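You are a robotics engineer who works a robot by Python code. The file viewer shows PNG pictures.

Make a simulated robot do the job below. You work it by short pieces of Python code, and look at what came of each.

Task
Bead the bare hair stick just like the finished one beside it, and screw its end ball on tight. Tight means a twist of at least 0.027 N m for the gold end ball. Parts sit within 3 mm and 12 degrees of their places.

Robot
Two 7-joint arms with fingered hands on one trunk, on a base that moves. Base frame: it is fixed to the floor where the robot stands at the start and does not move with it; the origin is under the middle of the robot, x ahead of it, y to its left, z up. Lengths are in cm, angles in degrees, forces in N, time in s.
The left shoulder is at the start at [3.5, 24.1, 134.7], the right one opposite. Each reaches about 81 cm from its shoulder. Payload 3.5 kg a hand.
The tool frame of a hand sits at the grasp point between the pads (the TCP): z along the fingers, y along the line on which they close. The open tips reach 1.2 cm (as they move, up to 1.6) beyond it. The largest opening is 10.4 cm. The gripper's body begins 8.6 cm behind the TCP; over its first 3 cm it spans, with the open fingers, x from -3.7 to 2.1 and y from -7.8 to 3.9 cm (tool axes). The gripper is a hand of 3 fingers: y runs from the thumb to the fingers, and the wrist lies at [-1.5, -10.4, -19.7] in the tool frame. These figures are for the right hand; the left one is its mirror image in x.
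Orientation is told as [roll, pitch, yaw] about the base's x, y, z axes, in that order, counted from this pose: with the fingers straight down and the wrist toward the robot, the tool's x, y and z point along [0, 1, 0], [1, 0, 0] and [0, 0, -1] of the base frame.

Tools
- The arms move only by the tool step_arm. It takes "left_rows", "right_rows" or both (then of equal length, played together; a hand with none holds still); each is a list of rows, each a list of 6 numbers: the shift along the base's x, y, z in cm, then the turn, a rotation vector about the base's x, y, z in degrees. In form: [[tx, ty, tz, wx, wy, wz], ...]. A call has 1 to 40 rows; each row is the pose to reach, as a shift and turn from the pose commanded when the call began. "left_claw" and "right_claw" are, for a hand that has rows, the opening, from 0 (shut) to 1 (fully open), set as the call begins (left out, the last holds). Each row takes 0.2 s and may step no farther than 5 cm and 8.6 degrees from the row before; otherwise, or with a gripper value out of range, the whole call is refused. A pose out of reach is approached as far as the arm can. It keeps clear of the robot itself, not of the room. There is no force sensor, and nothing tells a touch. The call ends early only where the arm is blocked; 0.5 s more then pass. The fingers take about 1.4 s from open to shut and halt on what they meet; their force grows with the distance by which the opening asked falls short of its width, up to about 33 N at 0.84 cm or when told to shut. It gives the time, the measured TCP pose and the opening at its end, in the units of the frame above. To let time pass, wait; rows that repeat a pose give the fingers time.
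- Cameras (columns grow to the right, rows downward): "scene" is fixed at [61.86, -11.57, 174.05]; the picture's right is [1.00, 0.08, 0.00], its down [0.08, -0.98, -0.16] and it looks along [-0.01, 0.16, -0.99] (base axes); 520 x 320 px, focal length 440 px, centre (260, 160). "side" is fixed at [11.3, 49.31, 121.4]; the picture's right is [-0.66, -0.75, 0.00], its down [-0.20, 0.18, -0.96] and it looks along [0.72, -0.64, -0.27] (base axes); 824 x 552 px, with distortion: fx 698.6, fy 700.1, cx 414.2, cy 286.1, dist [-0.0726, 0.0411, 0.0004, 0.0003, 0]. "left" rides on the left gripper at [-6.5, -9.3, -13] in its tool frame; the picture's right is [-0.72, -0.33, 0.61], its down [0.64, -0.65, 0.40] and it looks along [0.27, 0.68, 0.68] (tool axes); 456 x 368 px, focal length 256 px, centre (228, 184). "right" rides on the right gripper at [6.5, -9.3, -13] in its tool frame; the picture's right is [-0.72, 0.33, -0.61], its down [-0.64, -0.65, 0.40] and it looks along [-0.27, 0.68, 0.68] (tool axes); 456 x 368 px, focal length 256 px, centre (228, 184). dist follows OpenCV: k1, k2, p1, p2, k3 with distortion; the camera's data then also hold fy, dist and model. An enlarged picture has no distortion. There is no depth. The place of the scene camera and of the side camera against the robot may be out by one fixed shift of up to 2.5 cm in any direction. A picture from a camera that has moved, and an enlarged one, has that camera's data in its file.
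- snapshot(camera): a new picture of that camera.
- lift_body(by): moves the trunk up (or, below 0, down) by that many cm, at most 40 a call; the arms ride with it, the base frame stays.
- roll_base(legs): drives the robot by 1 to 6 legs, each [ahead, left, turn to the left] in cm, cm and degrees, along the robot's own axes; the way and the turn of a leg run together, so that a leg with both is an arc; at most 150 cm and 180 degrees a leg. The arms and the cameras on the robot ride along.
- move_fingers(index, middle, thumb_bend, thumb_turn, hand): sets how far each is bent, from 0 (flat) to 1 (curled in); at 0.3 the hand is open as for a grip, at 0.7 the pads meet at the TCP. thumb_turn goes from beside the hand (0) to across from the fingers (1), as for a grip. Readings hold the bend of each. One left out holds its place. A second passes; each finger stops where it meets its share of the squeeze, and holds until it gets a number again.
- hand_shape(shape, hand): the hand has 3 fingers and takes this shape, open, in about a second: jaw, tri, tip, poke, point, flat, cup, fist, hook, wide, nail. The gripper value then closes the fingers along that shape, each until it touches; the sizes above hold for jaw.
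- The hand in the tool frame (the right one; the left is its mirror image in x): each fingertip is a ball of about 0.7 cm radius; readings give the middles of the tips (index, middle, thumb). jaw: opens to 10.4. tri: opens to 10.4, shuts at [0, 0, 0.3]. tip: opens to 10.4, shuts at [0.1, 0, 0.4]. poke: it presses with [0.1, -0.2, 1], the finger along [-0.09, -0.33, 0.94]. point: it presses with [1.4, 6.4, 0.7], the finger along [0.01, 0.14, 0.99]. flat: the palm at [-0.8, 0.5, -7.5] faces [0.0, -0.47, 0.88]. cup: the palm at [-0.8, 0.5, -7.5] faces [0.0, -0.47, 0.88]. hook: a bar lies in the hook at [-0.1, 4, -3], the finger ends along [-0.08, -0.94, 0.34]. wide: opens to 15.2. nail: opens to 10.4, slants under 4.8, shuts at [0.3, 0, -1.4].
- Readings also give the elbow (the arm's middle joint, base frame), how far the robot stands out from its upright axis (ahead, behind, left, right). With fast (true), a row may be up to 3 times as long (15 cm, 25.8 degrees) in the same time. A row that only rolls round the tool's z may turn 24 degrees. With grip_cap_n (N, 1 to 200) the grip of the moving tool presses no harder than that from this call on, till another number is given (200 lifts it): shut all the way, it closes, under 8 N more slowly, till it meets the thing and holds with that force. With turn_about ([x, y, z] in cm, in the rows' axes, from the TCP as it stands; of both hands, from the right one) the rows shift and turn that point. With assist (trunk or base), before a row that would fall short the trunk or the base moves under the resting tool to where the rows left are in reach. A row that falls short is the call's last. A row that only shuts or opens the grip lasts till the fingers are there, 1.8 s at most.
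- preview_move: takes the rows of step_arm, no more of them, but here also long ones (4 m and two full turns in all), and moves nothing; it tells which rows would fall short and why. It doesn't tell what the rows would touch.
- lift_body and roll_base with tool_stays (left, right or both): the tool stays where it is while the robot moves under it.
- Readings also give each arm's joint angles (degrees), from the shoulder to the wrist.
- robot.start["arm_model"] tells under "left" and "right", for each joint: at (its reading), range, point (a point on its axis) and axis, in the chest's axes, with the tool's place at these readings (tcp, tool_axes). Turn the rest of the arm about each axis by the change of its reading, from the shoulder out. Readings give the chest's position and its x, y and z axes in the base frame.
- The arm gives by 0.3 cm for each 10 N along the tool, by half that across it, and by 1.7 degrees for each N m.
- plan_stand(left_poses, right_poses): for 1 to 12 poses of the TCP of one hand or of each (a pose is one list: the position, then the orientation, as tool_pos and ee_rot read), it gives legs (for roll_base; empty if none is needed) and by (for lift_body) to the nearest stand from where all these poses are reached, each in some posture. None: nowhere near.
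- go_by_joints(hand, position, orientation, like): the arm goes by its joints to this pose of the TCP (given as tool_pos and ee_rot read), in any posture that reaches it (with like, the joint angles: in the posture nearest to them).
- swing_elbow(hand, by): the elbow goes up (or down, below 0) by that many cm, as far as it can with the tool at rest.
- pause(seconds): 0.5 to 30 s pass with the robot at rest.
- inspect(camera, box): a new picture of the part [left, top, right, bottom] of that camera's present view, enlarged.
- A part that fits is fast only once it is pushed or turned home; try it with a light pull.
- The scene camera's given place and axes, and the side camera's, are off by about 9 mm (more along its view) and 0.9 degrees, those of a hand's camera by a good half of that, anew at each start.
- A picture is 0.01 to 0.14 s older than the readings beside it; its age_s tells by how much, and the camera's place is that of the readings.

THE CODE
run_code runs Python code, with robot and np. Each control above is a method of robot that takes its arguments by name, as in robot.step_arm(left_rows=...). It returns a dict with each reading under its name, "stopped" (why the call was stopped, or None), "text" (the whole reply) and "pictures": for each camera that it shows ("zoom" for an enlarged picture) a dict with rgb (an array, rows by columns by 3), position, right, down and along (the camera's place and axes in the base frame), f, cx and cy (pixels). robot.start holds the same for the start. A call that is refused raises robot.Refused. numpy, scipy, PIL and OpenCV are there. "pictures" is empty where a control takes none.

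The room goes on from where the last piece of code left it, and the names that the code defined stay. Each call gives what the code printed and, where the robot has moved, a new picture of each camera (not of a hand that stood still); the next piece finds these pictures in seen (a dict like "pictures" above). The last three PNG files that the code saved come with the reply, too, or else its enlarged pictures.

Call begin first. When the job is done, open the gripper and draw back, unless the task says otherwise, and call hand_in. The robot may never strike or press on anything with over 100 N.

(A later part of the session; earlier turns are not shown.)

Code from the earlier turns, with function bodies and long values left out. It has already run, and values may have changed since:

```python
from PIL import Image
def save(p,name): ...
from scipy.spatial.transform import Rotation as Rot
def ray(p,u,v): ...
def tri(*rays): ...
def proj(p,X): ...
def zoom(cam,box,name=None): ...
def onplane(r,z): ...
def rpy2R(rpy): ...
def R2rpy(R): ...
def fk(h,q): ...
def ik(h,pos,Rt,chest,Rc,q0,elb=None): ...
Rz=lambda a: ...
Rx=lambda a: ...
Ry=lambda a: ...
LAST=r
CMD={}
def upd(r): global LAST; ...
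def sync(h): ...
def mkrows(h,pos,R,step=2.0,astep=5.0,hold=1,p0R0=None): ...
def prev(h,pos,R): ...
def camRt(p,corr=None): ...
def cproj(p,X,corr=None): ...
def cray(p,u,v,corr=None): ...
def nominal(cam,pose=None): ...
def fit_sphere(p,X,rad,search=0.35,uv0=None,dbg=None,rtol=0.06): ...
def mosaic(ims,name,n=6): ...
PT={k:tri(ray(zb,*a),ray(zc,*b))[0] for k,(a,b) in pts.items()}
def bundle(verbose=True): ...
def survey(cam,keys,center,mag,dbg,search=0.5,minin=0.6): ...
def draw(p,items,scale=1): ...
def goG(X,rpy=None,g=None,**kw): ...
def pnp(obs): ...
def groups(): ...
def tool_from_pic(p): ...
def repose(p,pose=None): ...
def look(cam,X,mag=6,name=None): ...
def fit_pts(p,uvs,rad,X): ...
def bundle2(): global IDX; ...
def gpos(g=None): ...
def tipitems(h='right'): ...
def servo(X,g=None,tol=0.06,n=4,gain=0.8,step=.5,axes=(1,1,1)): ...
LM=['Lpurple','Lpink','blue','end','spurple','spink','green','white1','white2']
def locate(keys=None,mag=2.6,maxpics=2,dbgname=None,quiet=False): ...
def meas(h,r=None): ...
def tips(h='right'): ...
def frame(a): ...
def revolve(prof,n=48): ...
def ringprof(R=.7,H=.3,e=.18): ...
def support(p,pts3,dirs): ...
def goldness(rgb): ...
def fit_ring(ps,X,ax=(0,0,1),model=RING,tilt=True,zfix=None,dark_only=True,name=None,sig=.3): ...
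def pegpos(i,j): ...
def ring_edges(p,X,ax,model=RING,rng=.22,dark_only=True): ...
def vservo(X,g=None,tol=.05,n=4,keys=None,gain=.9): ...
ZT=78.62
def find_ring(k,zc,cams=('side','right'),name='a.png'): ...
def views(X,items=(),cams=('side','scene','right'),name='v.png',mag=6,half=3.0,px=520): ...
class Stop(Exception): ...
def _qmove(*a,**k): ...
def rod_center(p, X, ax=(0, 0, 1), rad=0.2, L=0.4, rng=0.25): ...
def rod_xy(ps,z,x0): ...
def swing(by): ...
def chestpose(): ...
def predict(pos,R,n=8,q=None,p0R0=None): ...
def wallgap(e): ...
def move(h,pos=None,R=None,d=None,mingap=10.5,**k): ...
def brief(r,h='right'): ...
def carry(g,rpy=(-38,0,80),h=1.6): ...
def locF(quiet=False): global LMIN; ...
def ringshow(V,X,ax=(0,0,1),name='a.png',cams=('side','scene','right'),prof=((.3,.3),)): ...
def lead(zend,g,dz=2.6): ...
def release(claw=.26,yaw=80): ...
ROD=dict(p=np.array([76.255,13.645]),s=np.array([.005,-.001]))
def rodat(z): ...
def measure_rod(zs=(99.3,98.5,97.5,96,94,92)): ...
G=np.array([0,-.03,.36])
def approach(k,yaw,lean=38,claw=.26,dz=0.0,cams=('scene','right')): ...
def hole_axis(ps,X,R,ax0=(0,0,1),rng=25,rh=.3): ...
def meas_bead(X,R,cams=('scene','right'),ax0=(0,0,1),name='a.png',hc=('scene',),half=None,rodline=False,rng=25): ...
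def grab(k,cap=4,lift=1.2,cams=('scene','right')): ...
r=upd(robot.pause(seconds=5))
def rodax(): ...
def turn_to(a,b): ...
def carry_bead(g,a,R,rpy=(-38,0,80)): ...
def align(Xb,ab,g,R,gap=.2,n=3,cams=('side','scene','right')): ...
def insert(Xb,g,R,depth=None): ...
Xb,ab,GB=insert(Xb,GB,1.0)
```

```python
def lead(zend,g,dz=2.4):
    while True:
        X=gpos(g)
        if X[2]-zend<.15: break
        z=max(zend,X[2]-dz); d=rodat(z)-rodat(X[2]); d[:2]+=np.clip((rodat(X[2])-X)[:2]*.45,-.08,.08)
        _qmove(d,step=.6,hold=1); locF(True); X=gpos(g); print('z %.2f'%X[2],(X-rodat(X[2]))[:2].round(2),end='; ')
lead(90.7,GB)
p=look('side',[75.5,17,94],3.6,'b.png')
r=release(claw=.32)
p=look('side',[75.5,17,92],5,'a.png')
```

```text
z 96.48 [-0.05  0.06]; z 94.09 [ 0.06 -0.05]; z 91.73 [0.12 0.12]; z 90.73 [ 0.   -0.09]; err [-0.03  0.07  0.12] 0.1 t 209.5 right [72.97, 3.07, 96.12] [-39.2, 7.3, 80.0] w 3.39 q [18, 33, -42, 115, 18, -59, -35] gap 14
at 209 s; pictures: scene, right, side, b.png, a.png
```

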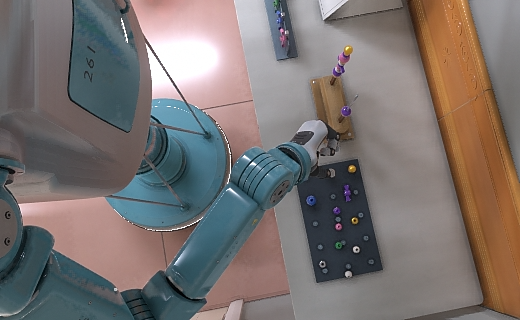

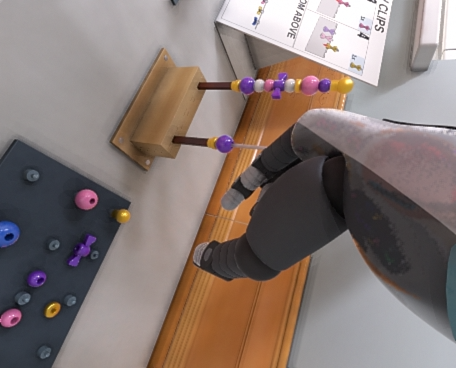

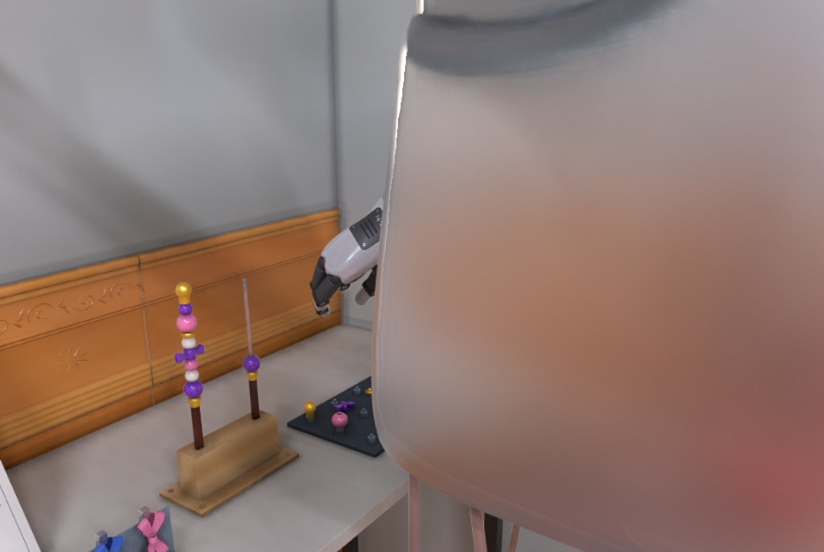

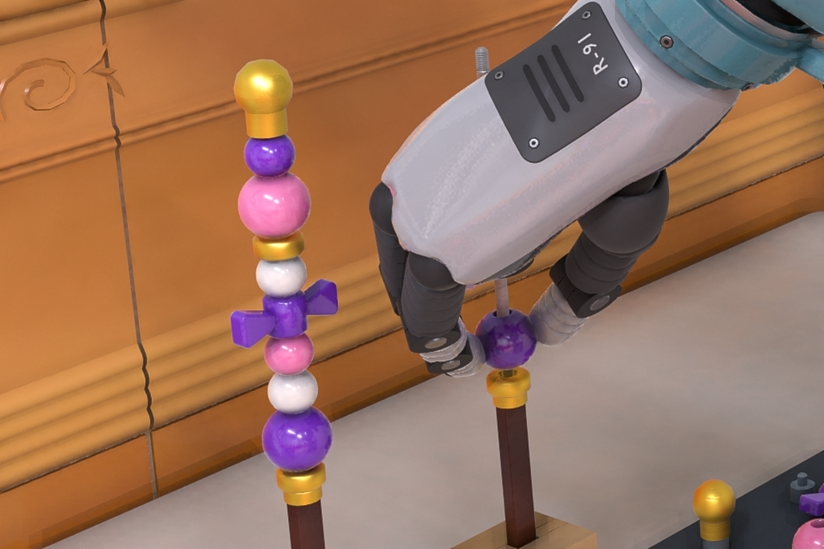

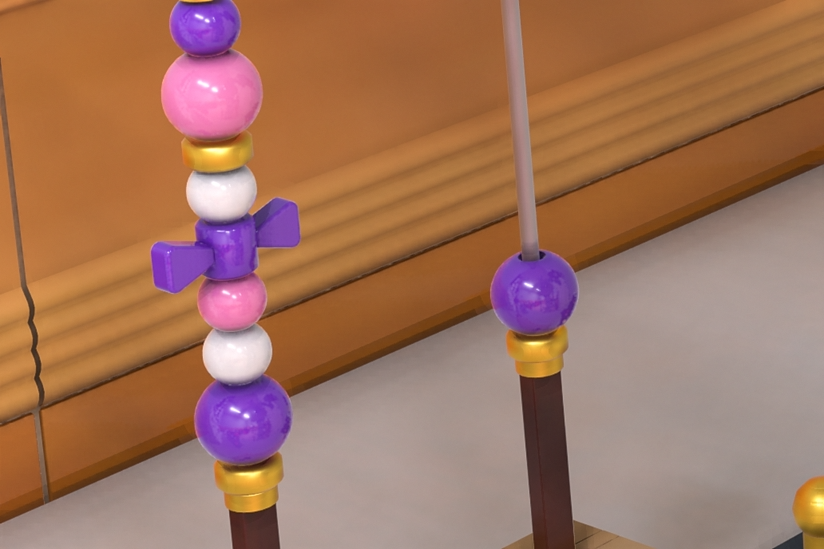

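```python
r=goG((76,-3,92),(-38,0,70),claw=.23,hold=0)
measure_rod(zs=(99.3,98.5,97.5,96,95,94))
r=swing(-3)
V=approach('white1',80,claw=.23,dz=.35); brief(LAST)
```

```text
err [-0.13  0.15  0.14] 0.2 t 210.7 right [75.67, -2.75, 92.42] [-38.2, 0.0, 70.0] w 2.39 q [11, 36, -34, 107, 17, -44, -30] gap 12
rod tip [ 76.192  13.915 100.42 ] slope [0.002 0.013] res [0.01 0.   0.   0.   0.01 0.01 0.   0.  ]
swing -3 None elb [38.56, -23.79, 107.25] q [4.8, 25.9, -21.8, 107.3, 20.6, -47.7, -46.6] pos-cmd [-0.07  0.08  0.08]
Traceback (most recent call last):
  File "code58", line 5, in <module>
    V=approach('white1',80,claw=.23,dz=.35); brief(LAST)
  File "code52", line 19, in approach
    goG(X+[0,0,1.6],step=1,hold=1,quiet=True); locate(quiet=True)
    ~~~^^^^^^^^^^^^^^^^^^^^^^^^^^^^^^^^^^^^^^
  File "code18", line 5, in goG
    r=move('right',np.array(X,float)-R@(G if g is None else np.array(g)),R,**kw)
  File "code45", line 8, in move
    if g<mingap or er>.3: raise Stop('predicted gap %.1f err %.2f q %s'%(g,er,o[-1][0].round(0)))
                          ^^^^^^^^^^^^^^^^^^^^^^^^^^^^^^^^^^^^^^^^^^^^^^^^^^^^^^^^^^^^^^^^^^^^^^^
Stop: predicted gap 10.2 err 0.00 q [  19.   35.  -34.   63.   91.  -24. -113.]
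at 214 s; pictures: scene, right, side, 420_zoom.png, 421_zoom.png
```

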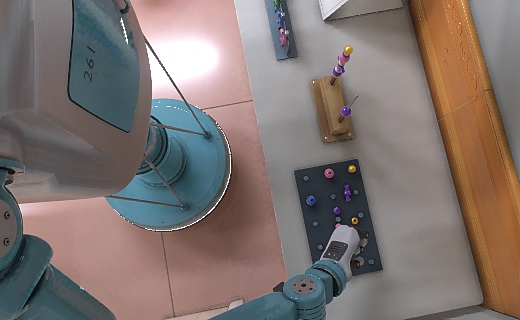

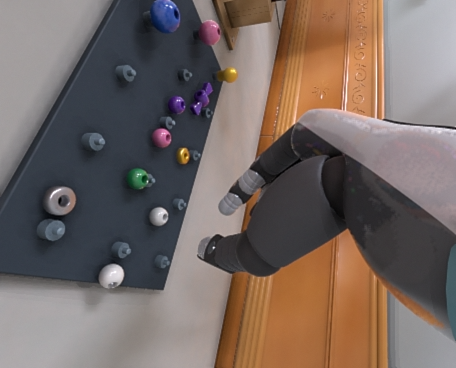

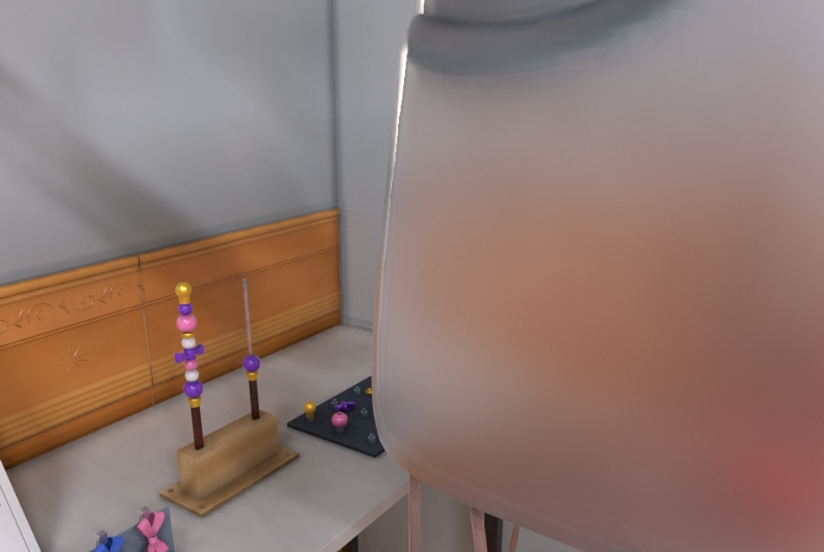

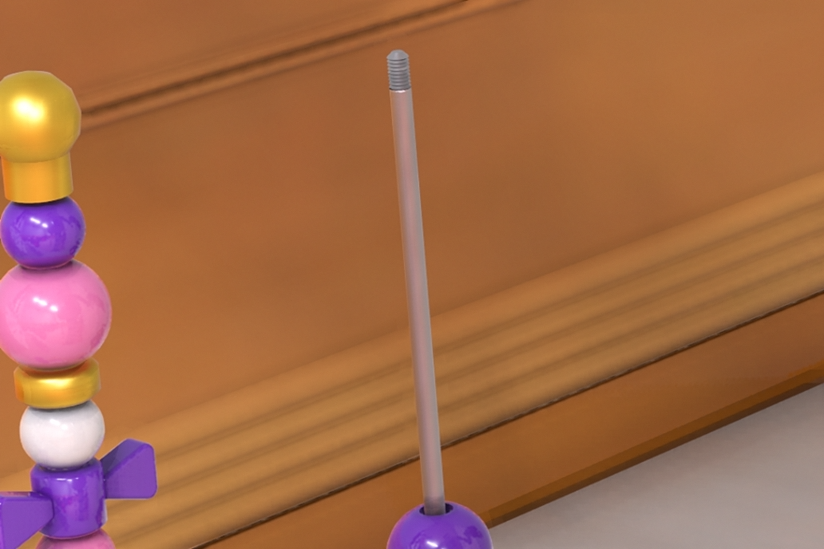

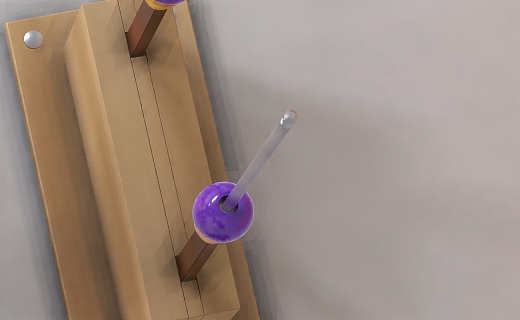

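```python
r=swing(-3)
V=approach('white1',76,claw=.23,dz=.35); brief(LAST)
```

```text
swing -3 None elb [42.65, -26.99, 109.79] q [13.5, 32.8, -19.5, 73.5, 72.1, -34.5, -101.1] pos-cmd [ 0.05 -0.02  0.09]
vservo 1 rest [-0.056  0.07   0.185] est-cmd [-0.11  0.03  0.11]
vservo 3 rest [0.027 0.067 0.026] est-cmd [-0.01  0.05  0.09]
t 219.5 right [81.11, -12.86, 79.93] [-37.9, 0.3, 76.3] w 2.38 q [15, 27, -20, 62, 77, -28, -110] gap 15
at 220 s; pictures: scene, right, side, b.png
```

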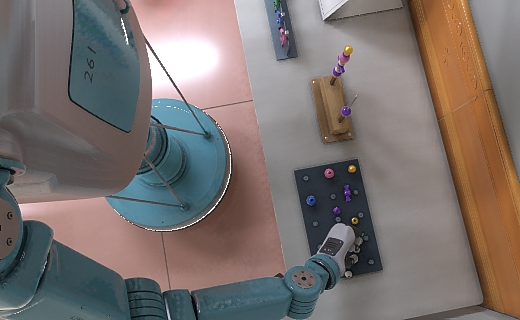

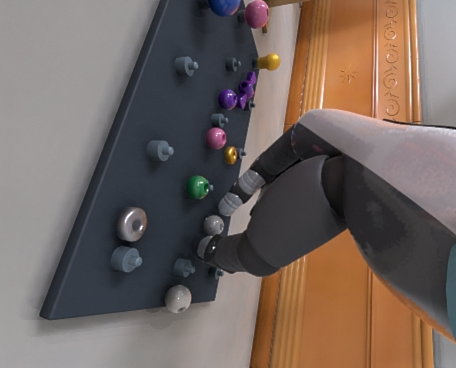

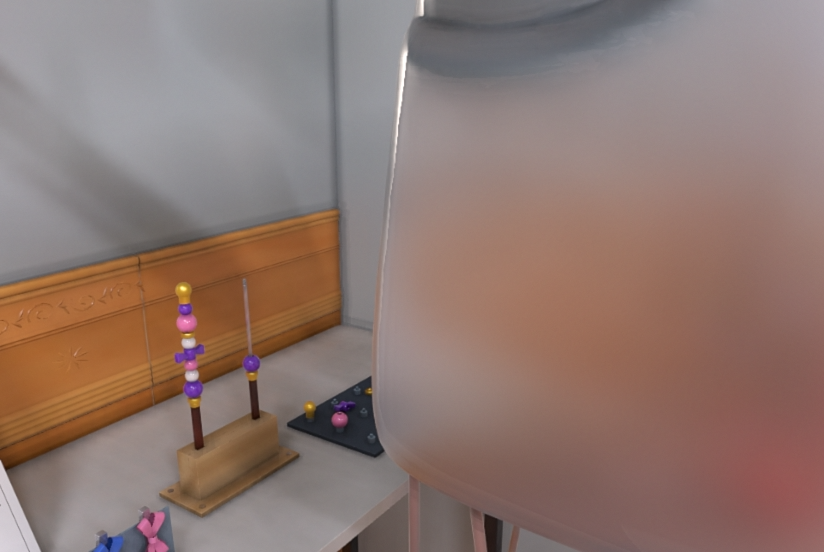

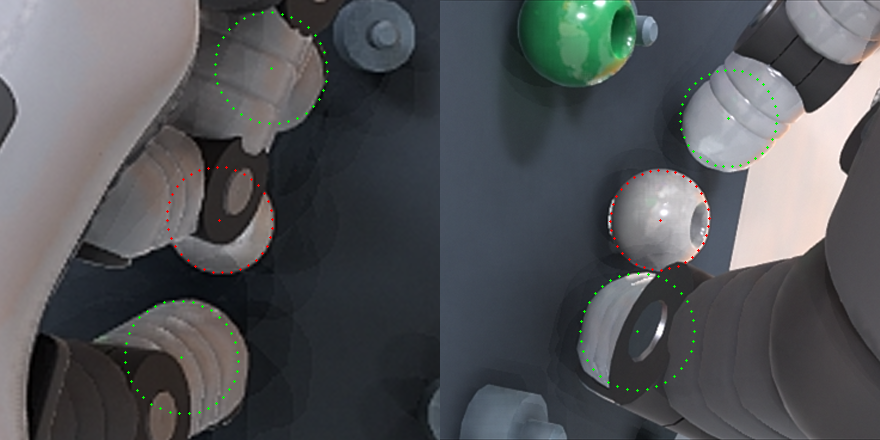

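```python
g0=CMD['right'][0]+CMD['right'][1]@G
r=goG(g0,(-38,3.5,76),hold=1,quiet=True); locate(quiet=True); print(gpos()-PT['white1'])
def settle(X,g=None,n=4,dz=.09):
    for i in range(n):
        z0=gpos(g)[2]; e=X-gpos(g); _qmove(np.r_[e[:2]*.6,-dz]); locate(quiet=True); print('G-X',(gpos(g)-X).round(2),'over tray %.2f'%(gpos(g)[2]-ZT),'est-cmd z %.2f'%(meas('right')[0]-CMD['right'][0])[2])
        if z0-gpos(g)[2]<dz*.35 or gpos(g)[2]-X[2]<.03: break
settle(PT['white1'])
V=views(PT['white1'],tipitems(),cams=('right',),half=3,px=440,name='b.png')
```

```text
[-0.017  0.109  0.373]
G-X [ 0.11 -0.    0.35] over tray 0.95 est-cmd z 0.15
at 221 s; pictures: scene, right, side, b.png
```

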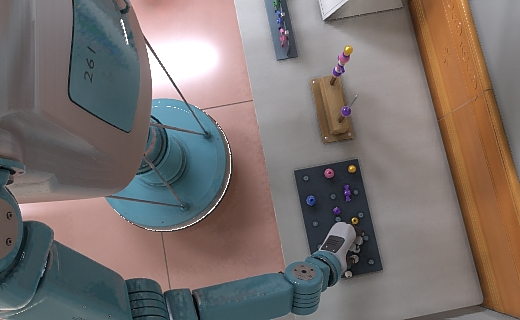

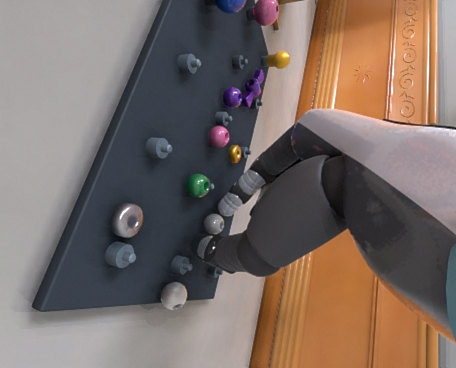

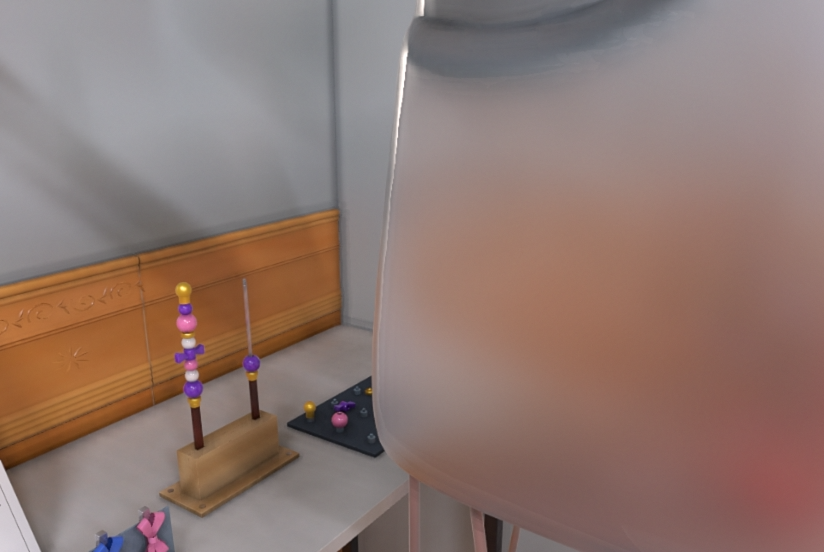

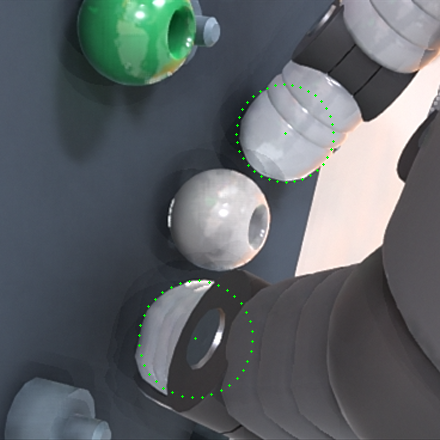

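```python
def settle(X,g=None,n=5,dz=.1,base=None):
    b=(meas('right')[0]-CMD['right'][0])[2] if base is None else base
    for i in range(n):
        e=X-gpos(g); _qmove(np.r_[e[:2]*.5,-min(dz,max(.03,-e[2]))]); locate(quiet=True); c=(meas('right')[0]-CMD['right'][0])[2]
        print('G-X',(gpos(g)-X).round(2),'over tray %.2f'%(gpos(g)[2]-ZT),'est-cmd z %.2f'%c)
        if c-b>.12 or gpos(g)[2]-X[2]<.04: break
settle(PT['white1'],base=.11)
V=views(PT['white1'],tipitems(),cams=('right',),half=3,px=440,name='b.png')
```

```text
G-X [ 0.04 -0.    0.33] over tray 0.94 est-cmd z 0.23
at 221 s; pictures: scene, side, b.png
```

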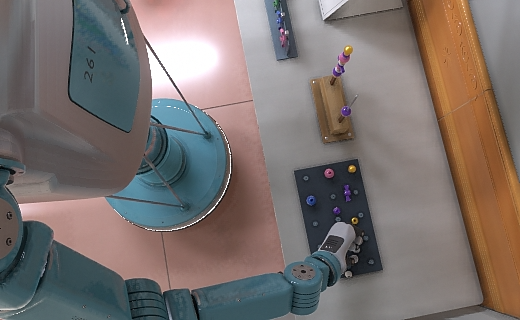

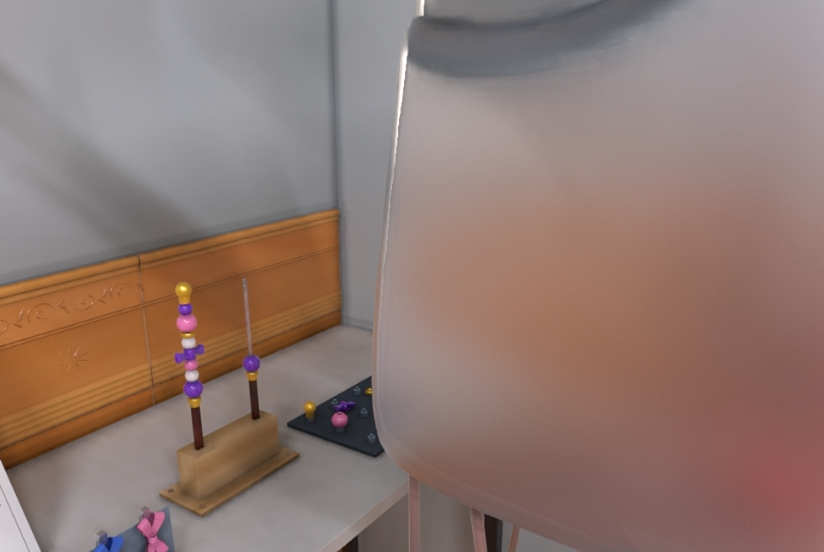

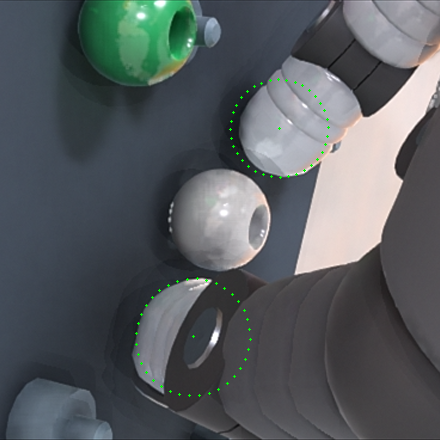

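```python
_qmove(np.array([0,0,.04]),hold=1)
r=move('right',d=(0,0,0),claw=0,cap=4,hold=2); LM.remove('white1')
r=move('right',d=(0,0,.4),step=.4,hold=1,quiet=True); locate()
def inhand(R,g0,name=None):
    p=look('right',gpos(g0),6); f=fit_sphere(p,gpos(g0),R,search=.35,rtol=0); o,d=cray(p,*f['uv']); X0=gpos(g0)
    X=o+d*((X0-o)@d); tp,TR_=meas('right'); print('t',LAST['t'],'in hand~',(TR_.T@(X-tp)).round(3),'inl %.2f'%f['inl'],'w',LAST['right_gripper_width']); return p
g0=G+[.2,0,.27]
p1=inhand(.7,g0); r=upd(robot.pause(seconds=3)); p2=inhand(.7,g0); r=upd(robot.pause(seconds=3)); p3=inhand(.7,g0)
mosaic([p1['rgb'],p2['rgb'],p3['rgb']],'a.png')
```

```text
err [0.09 0.03 0.22] 0.4 t 224.2 right [81.25, -12.98, 79.87] [-38.2, 3.3, 76.2] w 0.52 q [16, 28, -22, 63, 69, -28, -102] gap 15
locate ['spurple', 'spink', 'green', 'white2'] d [-0.09  0.04  0.01  0.03  0.02 -0.05] rms 0.003 est-cmd [-0.05  0.06  0.08]
t 224.8 in hand~ [ 0.261 -0.114  0.717] inl 0.36 w 0.39
t 227.8 in hand~ [ 0.291 -0.078  0.704] inl 0.40 w 0.45
t 230.8 in hand~ [ 0.28  -0.081  0.701] inl 0.40 w 0.44
at 231 s; pictures: scene, right, side, a.png
```

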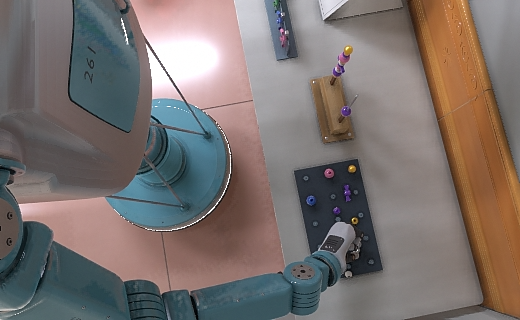

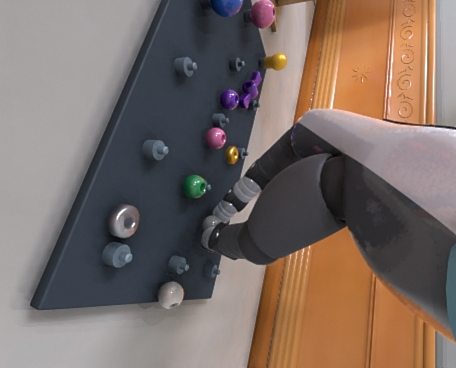

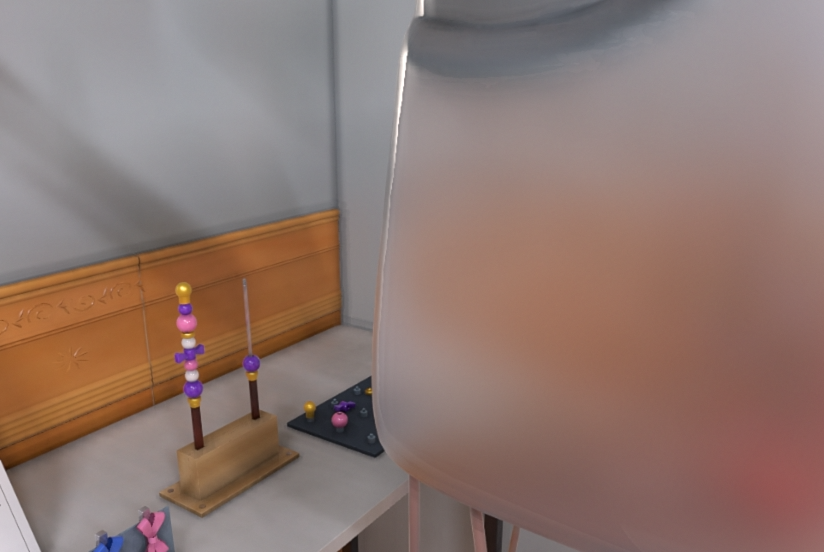

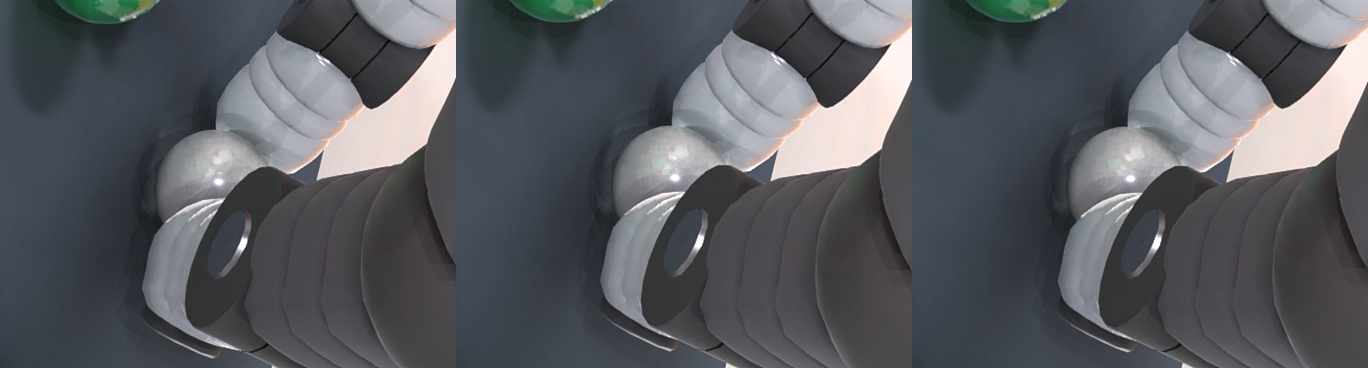

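```python
locate(quiet=True); g0=np.array([.28,-.08,.70]); print(gpos(g0)[2]-ZT,LAST['right_fingertips'])
r=move('right',d=(0,0,.5),step=.5,hold=1,quiet=True); locate(quiet=True); print(gpos(g0)[2]-ZT)
p1=inhand(.7,g0); r=upd(robot.pause(seconds=4)); p2=inhand(.7,g0)
mosaic([p1['rgb'],p2['rgb']],'a.png')
```

```text
0.8041844188539642 [[0.09, 1.13, 0.47], [-0.93, -0.3, -5.34], [0.05, -1.28, 0.26]]
1.3262169180717933
t 231.5 in hand~ [ 0.31  -0.12   0.742] inl 0.43 w 0.4
t 235.5 in hand~ [ 0.31  -0.121  0.742] inl 0.43 w 0.4
at 236 s; pictures: scene, right, side, a.png
```

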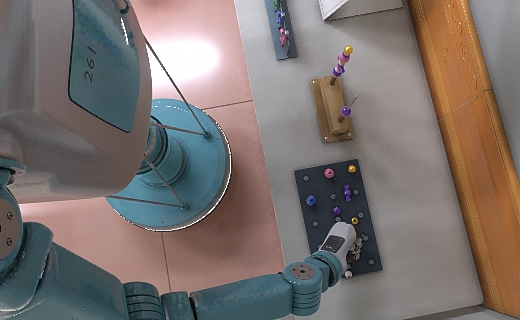

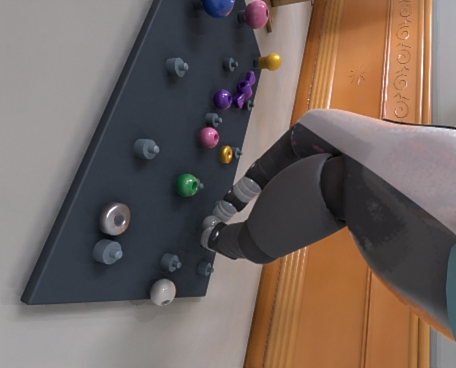

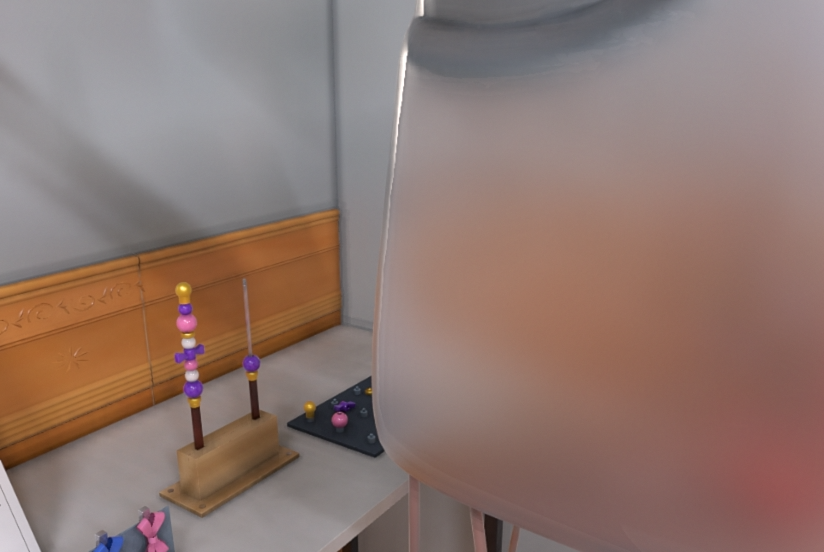

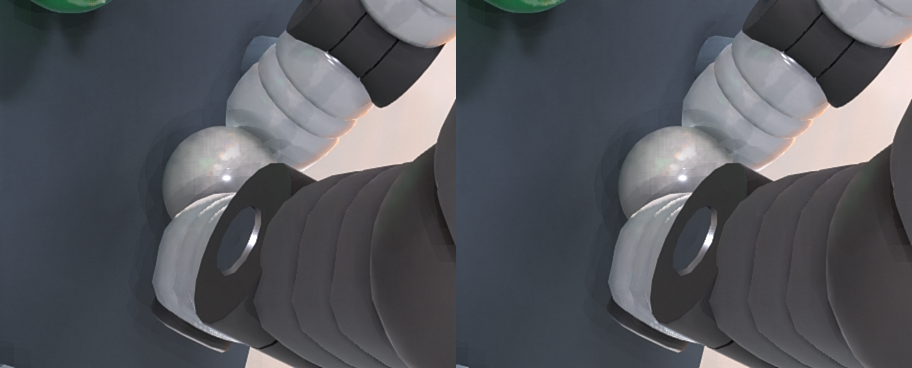

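```python
g0=np.array([.31,-.12,.742])
pg=np.r_[pegpos(3,0),ZT]; print(pg)
p=look('scene',pg+[0,0,.8],6)
goG(np.r_[gpos(g0)[:2],ZT+2.5],g=g0,step=.7,hold=0,quiet=True)
goG(pg+[0,0,2.4],(-38,0,76),g=g0,step=1.5,hold=1); locate()
Xb,ab,GB=meas_bead(gpos(g0),.7)
Image.fromarray(draw(p,[(pg+[0,0,1.08],.17),(pg+[0,0,.6],.45)],2)[200:440,400:640]).save('b.png')
```

```text
[ 73.75  -13.039  78.62 ]
err [-0.06  0.08  0.07] 0.4 t 237.8 right [73.51, -12.79, 81.87] [-38.3, 0.2, 76.1] w 0.4 q [-2, 34, -18, 86, 61, -25, -88] gap 13
locate ['blue', 'spurple', 'white2'] d [-0.03 -0.04  0.04  0.02  0.05 -0.02] rms 0.002 est-cmd [-0.09  0.04  0.11]
bead [ 73.387 -13.105  81.244] miss [0.023 0.023] [('scene', np.float64(0.39), np.float64(0.7)), ('right', np.float64(0.5), np.float64(0.7))] axis [-0.283  0.356  0.891] in hand [ 0.436 -0.285  0.506] w 0.4
at 238 s; pictures: scene, right, side, a.png, b.png
```

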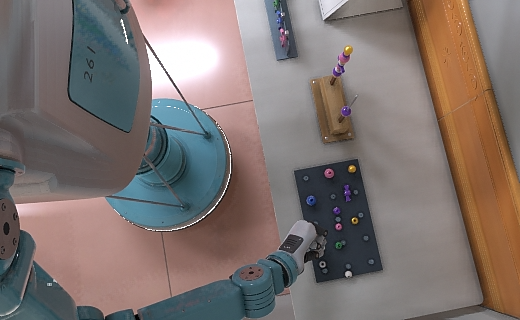

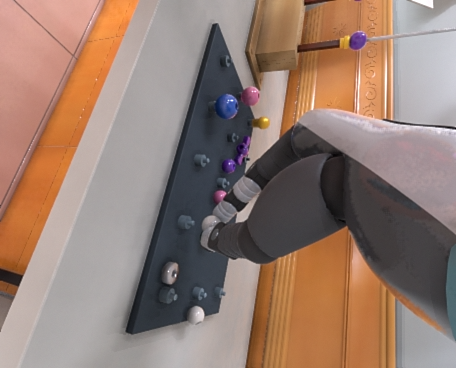

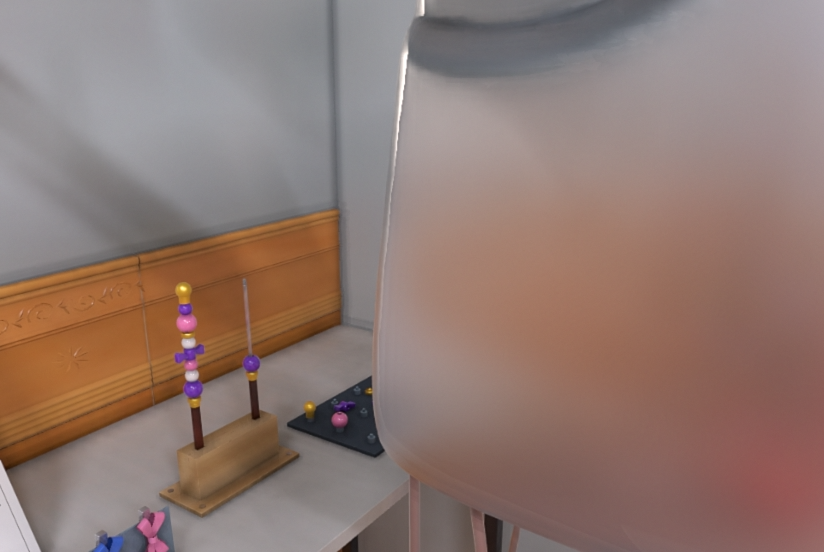

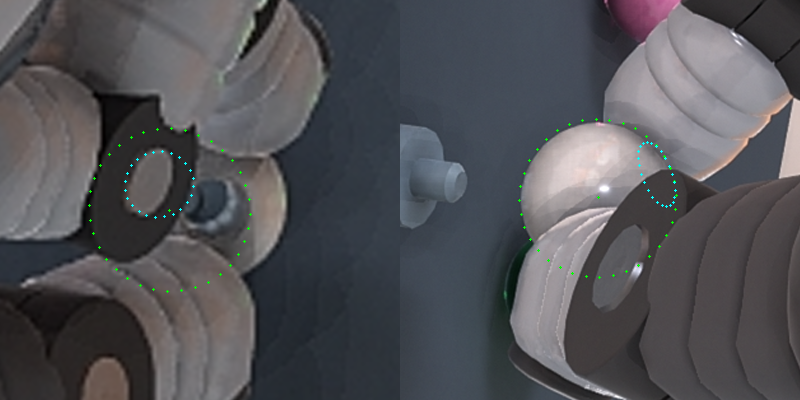

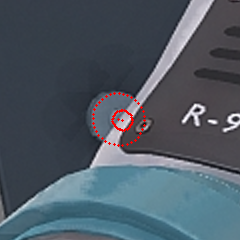

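```python
def bead_manual(X0,R,uvs,half=None):
    cams=list(uvs); V=views(X0,[],cams=cams,half=half or R+1.1,px=400,name=None); rays=[]
    for c in cams:
        rays.append(cray(V[c+'_'],*uvs[c]) if uvs[c] is not None else cray(V[c],*fit_sphere(V[c],X0,R,search=.3,rtol=0)['uv']))
    X,e=tri(*rays); tp,TR_=meas('right'); g=TR_.T@(X-tp); print(X.round(3),np.round(e,3),'in hand',g.round(3)); return X,g
Xb,GB=bead_manual(gpos(g0),.7,dict(scene=(209,207),right=None))
vservo(pg+[-.03,0,1.9],GB,n=2,tol=.06,gain=.75)
V=views(gpos(GB)-[0,0,.5],[(gpos(GB),.7,(0,255,0)),(pg+[0,0,1.08],.17)],cams=('scene','right'),half=1.8,px=420,name='a.png')
```

```text
[ 73.734 -13.024  81.097] [0.04 0.04] in hand [ 0.277 -0.123  0.818]
vservo 2 rest [ 0.027 -0.016  0.065] est-cmd [-0.03  0.02  0.14]
at 239 s; pictures: scene, right, side, a.png
```

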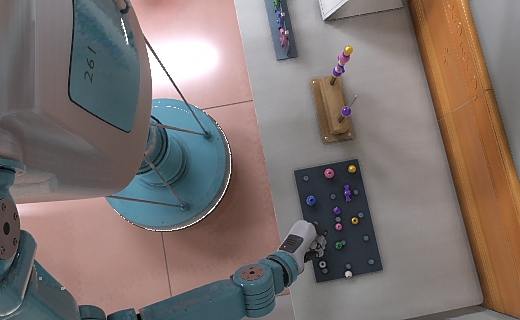

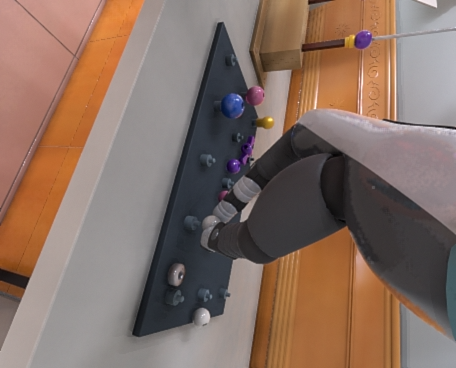

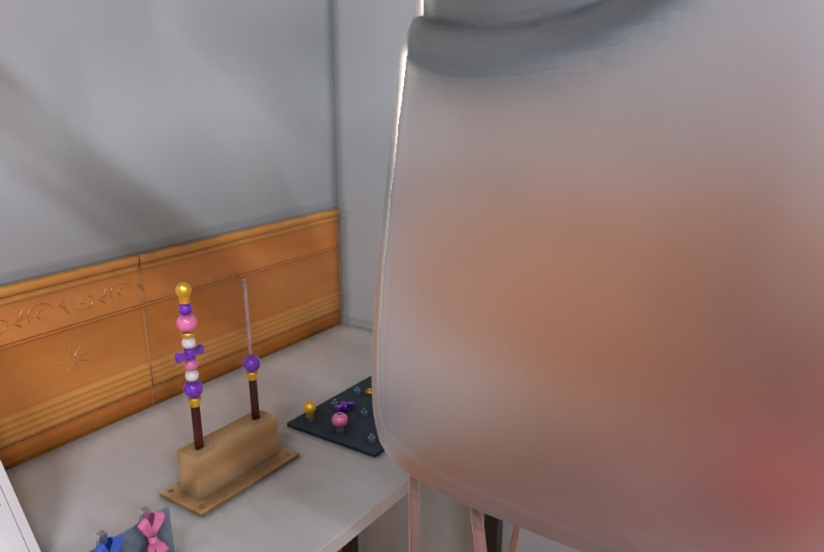

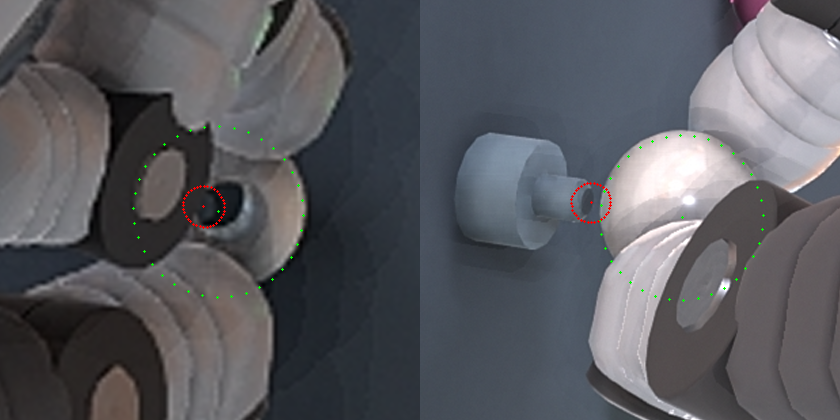

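```python
_qmove(np.array([0,0,-.72]),step=.25,hold=1); locate(quiet=True); print(gpos(GB)-pg)
r=move('right',d=(0,0,0),claw=.23,hold=2,quiet=True); locate(quiet=True)
PT['white1']=pg+[0,0,1.2]
p=look('right',PT['white1'],6); f=fit_sphere(p,PT['white1'],.7,search=.25,rtol=0); X=onplane(cray(p,*f['uv']),ZT+1.205); print(X-pg,f['inl'])
o,d=cray(p,*f['uv']); PT['white1']=o+d*((PT['white1']-o)@d); print(PT['white1']-pg)
vservo(PT['white1']+[0,0,-.03],n=3,gain=.75)
V=views(PT['white1'],tipitems()+[(PT['white1'],.7)],cams=('scene','right'),half=2.6,px=420,name='a.png')
```

```text
[0.022 0.032 1.239]
[0.019 0.078 1.205] 0.9166666666666666
[-0.016  0.063  1.222]
vservo 2 rest [0.012 0.011 0.005] est-cmd [0.02 0.1  0.11]
at 243 s; pictures: scene, right, side, a.png
```

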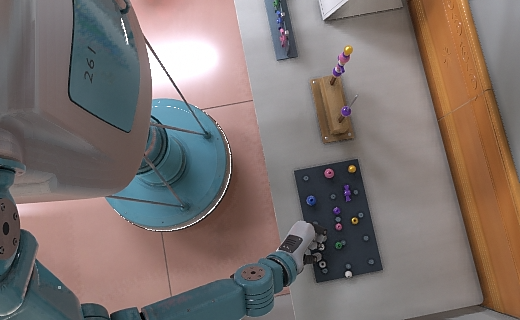

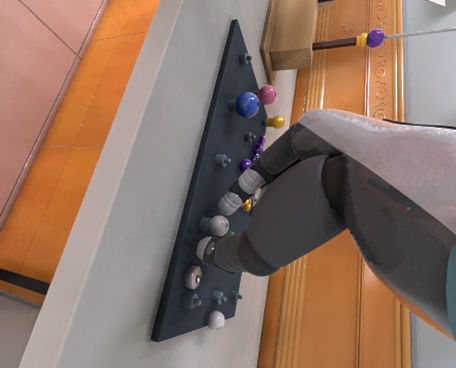

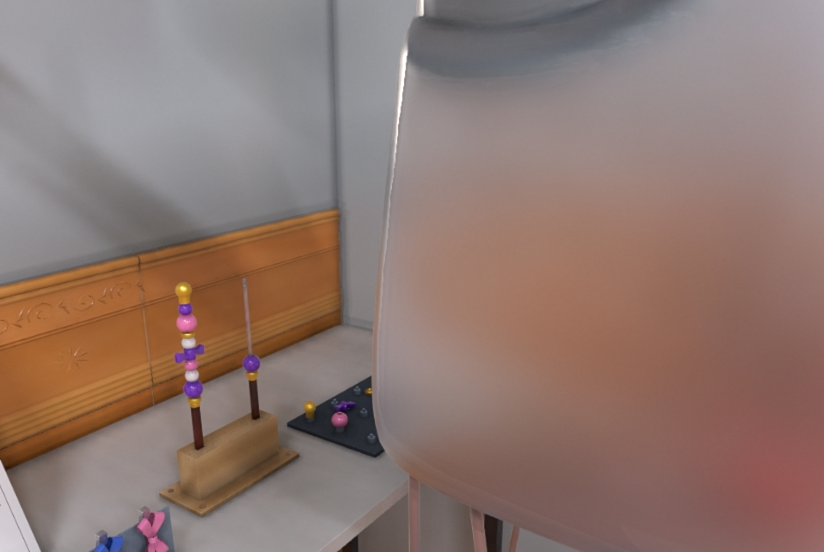

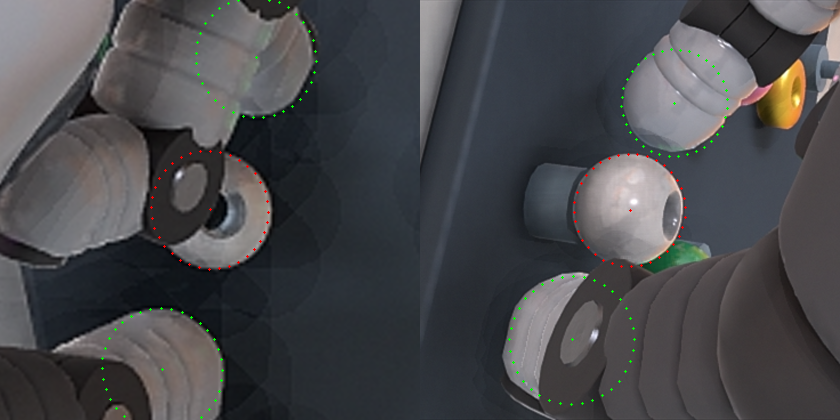

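```python
g0=CMD['right'][0]+CMD['right'][1]@G
goG(g0,(-43,0,76),hold=1,quiet=True); vservo(PT['white1']+[0,0,-.03],n=2,gain=.75)
r=move('right',d=(0,0,0),claw=0,cap=4,hold=2)
r=move('right',d=(0,0,1.2),step=.4,hold=1,quiet=True); locate(quiet=True)
p1=inhand(.7,G)
carry(np.array([0,-.1,.42]),(-43,0,84),h=1.6); locF(True)
Xb,ab,GB=meas_bead(gpos([0,-.1,.42]),.7,('side','scene','right'),rodax(),rodline=True,rng=20)
```

```text
vservo 2 rest [-0.027  0.088  0.035] est-cmd [-0.02  0.08  0.1 ]
err [0.04 0.04 0.17] 0.4 t 247.1 right [73.54, -12.83, 80.18] [-42.7, 0.3, 76.1] w 0.78 q [-2, 34, -22, 82, 66, -16, -98] gap 14
t 248.2 in hand~ [-0.041 -0.241  0.495] inl 0.57 w 0.63
err [-0.01  0.01 -0.04] 0.2 t 253.7 right [75.91, 14.05, 102.29] [-43.1, 0.1, 83.8] w 0.67 q [23, 12, -38, 109, 14, -63, -46] gap 23
bead [ 76.37   13.747 101.897] miss [0.014 0.029 0.033] [('side', np.float64(0.46), np.float64(0.68)), ('scene', np.float64(0.57), np.float64(0.68)), ('right', np.float64(0.58), np.float64(0.7))] axis [-0.01  -0.141  0.99 ] in hand [-0.016 -0.218  0.517] w 0.67
at 254 s; pictures: scene, right, side, a.png
```

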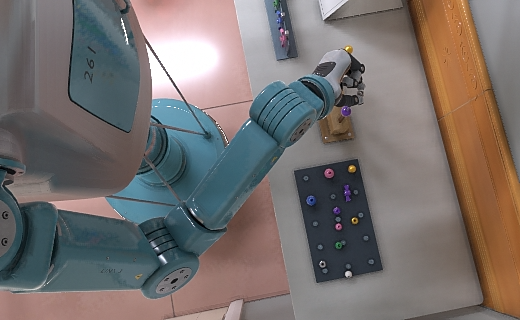

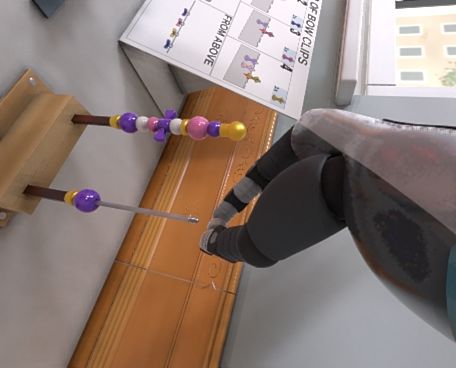

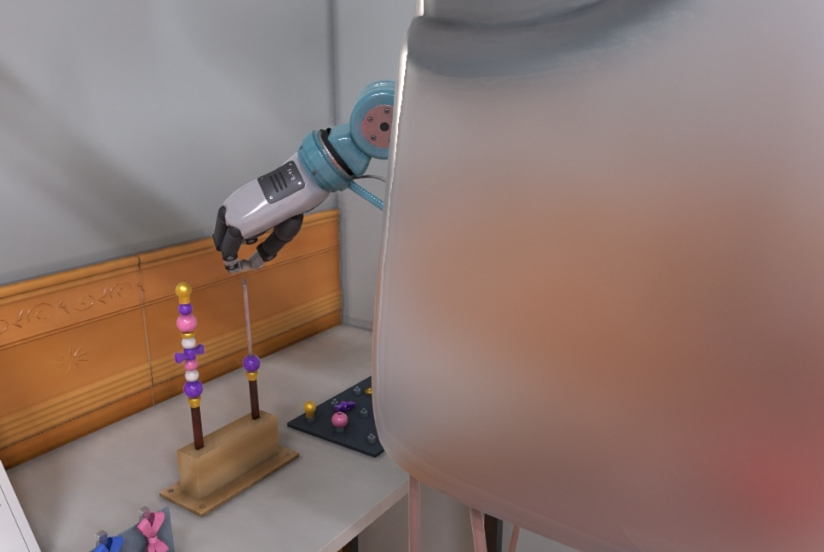

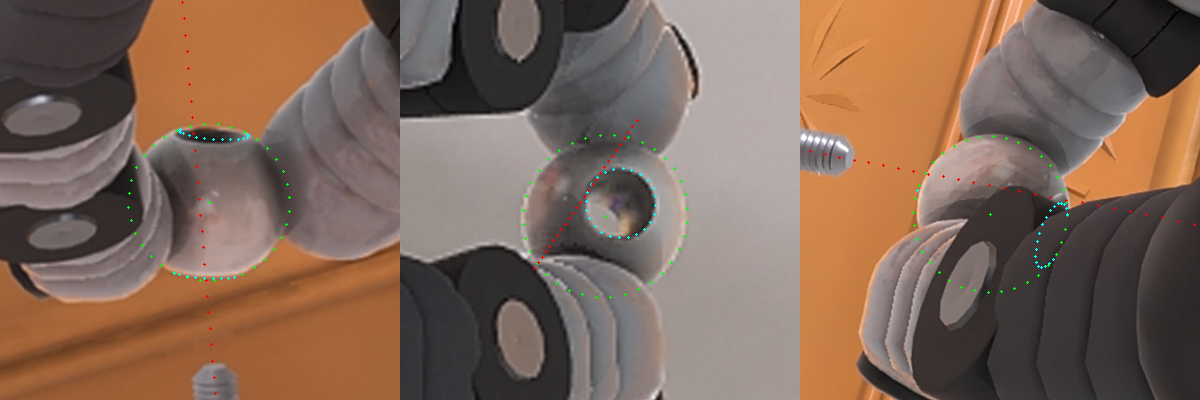

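```python
p0,Rr=CMD['right']; a_t=ab+0.25*(rodax()-ab)*0; Rn=Rz(5)@turn_to(ab,rodax()+[0,-.03,0])@Rr; print(R2rpy(Rn))
goG(p0+Rr@GB+np.r_[(rodat(101.9)-Xb)[:2],-.3],Rn,g=GB,hold=1,quiet=True); locF(True)
Xb,ab,GB=meas_bead(gpos(GB),.7,('side','scene','right'),rodax(),rodline=True,rng=15,hc=('scene','side'))
Xb,ab,GB=align(Xb,ab,GB,.7)
```

```text
[-43.06    7.214  89.021]
bead [ 76.129  13.903 101.652] miss [0.011 0.026 0.027] [('side', np.float64(0.49), np.float64(0.68)), ('scene', np.float64(0.4), np.float64(0.69)), ('right', np.float64(0.6), np.float64(0.7))] axis [-0.044  0.001  0.999] in hand [-0.014 -0.211  0.517] w 0.67
bead [ 76.207  13.922 101.26 ] miss [0.016 0.022 0.027] [('side', np.float64(0.49), np.float64(0.68)), ('scene', np.float64(0.39), np.float64(0.68)), ('right', np.float64(0.5), np.float64(0.71))] axis [-0.035 -0.056  0.998] in hand [-0.019 -0.193  0.535] w 0.67
bead [ 76.121  13.917 101.344] miss [0.068 0.123 0.079] [('side', np.float64(0.53), np.float64(0.68)), ('scene', np.float64(0.26), np.float64(0.69)), ('right', np.float64(0.53), np.float64(0.7))] axis [0.115 0.16  0.98 ] in hand [ 0.042 -0.252  0.513] w 0.67
bead [ 76.224  13.955 101.289] miss [0.02  0.051 0.039] [('side', np.float64(0.49), np.float64(0.68)), ('scene', np.float64(0.39), np.float64(0.71)), ('right', np.float64(0.47), np.float64(0.7))] axis [-0.045 -0.067  0.997] in hand [-0.016 -0.223  0.522] w 0.67
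off axis [0.031 0.028] tilt 5.3 above tip 0.87
at 257 s; pictures: scene, right, side, a.png
```

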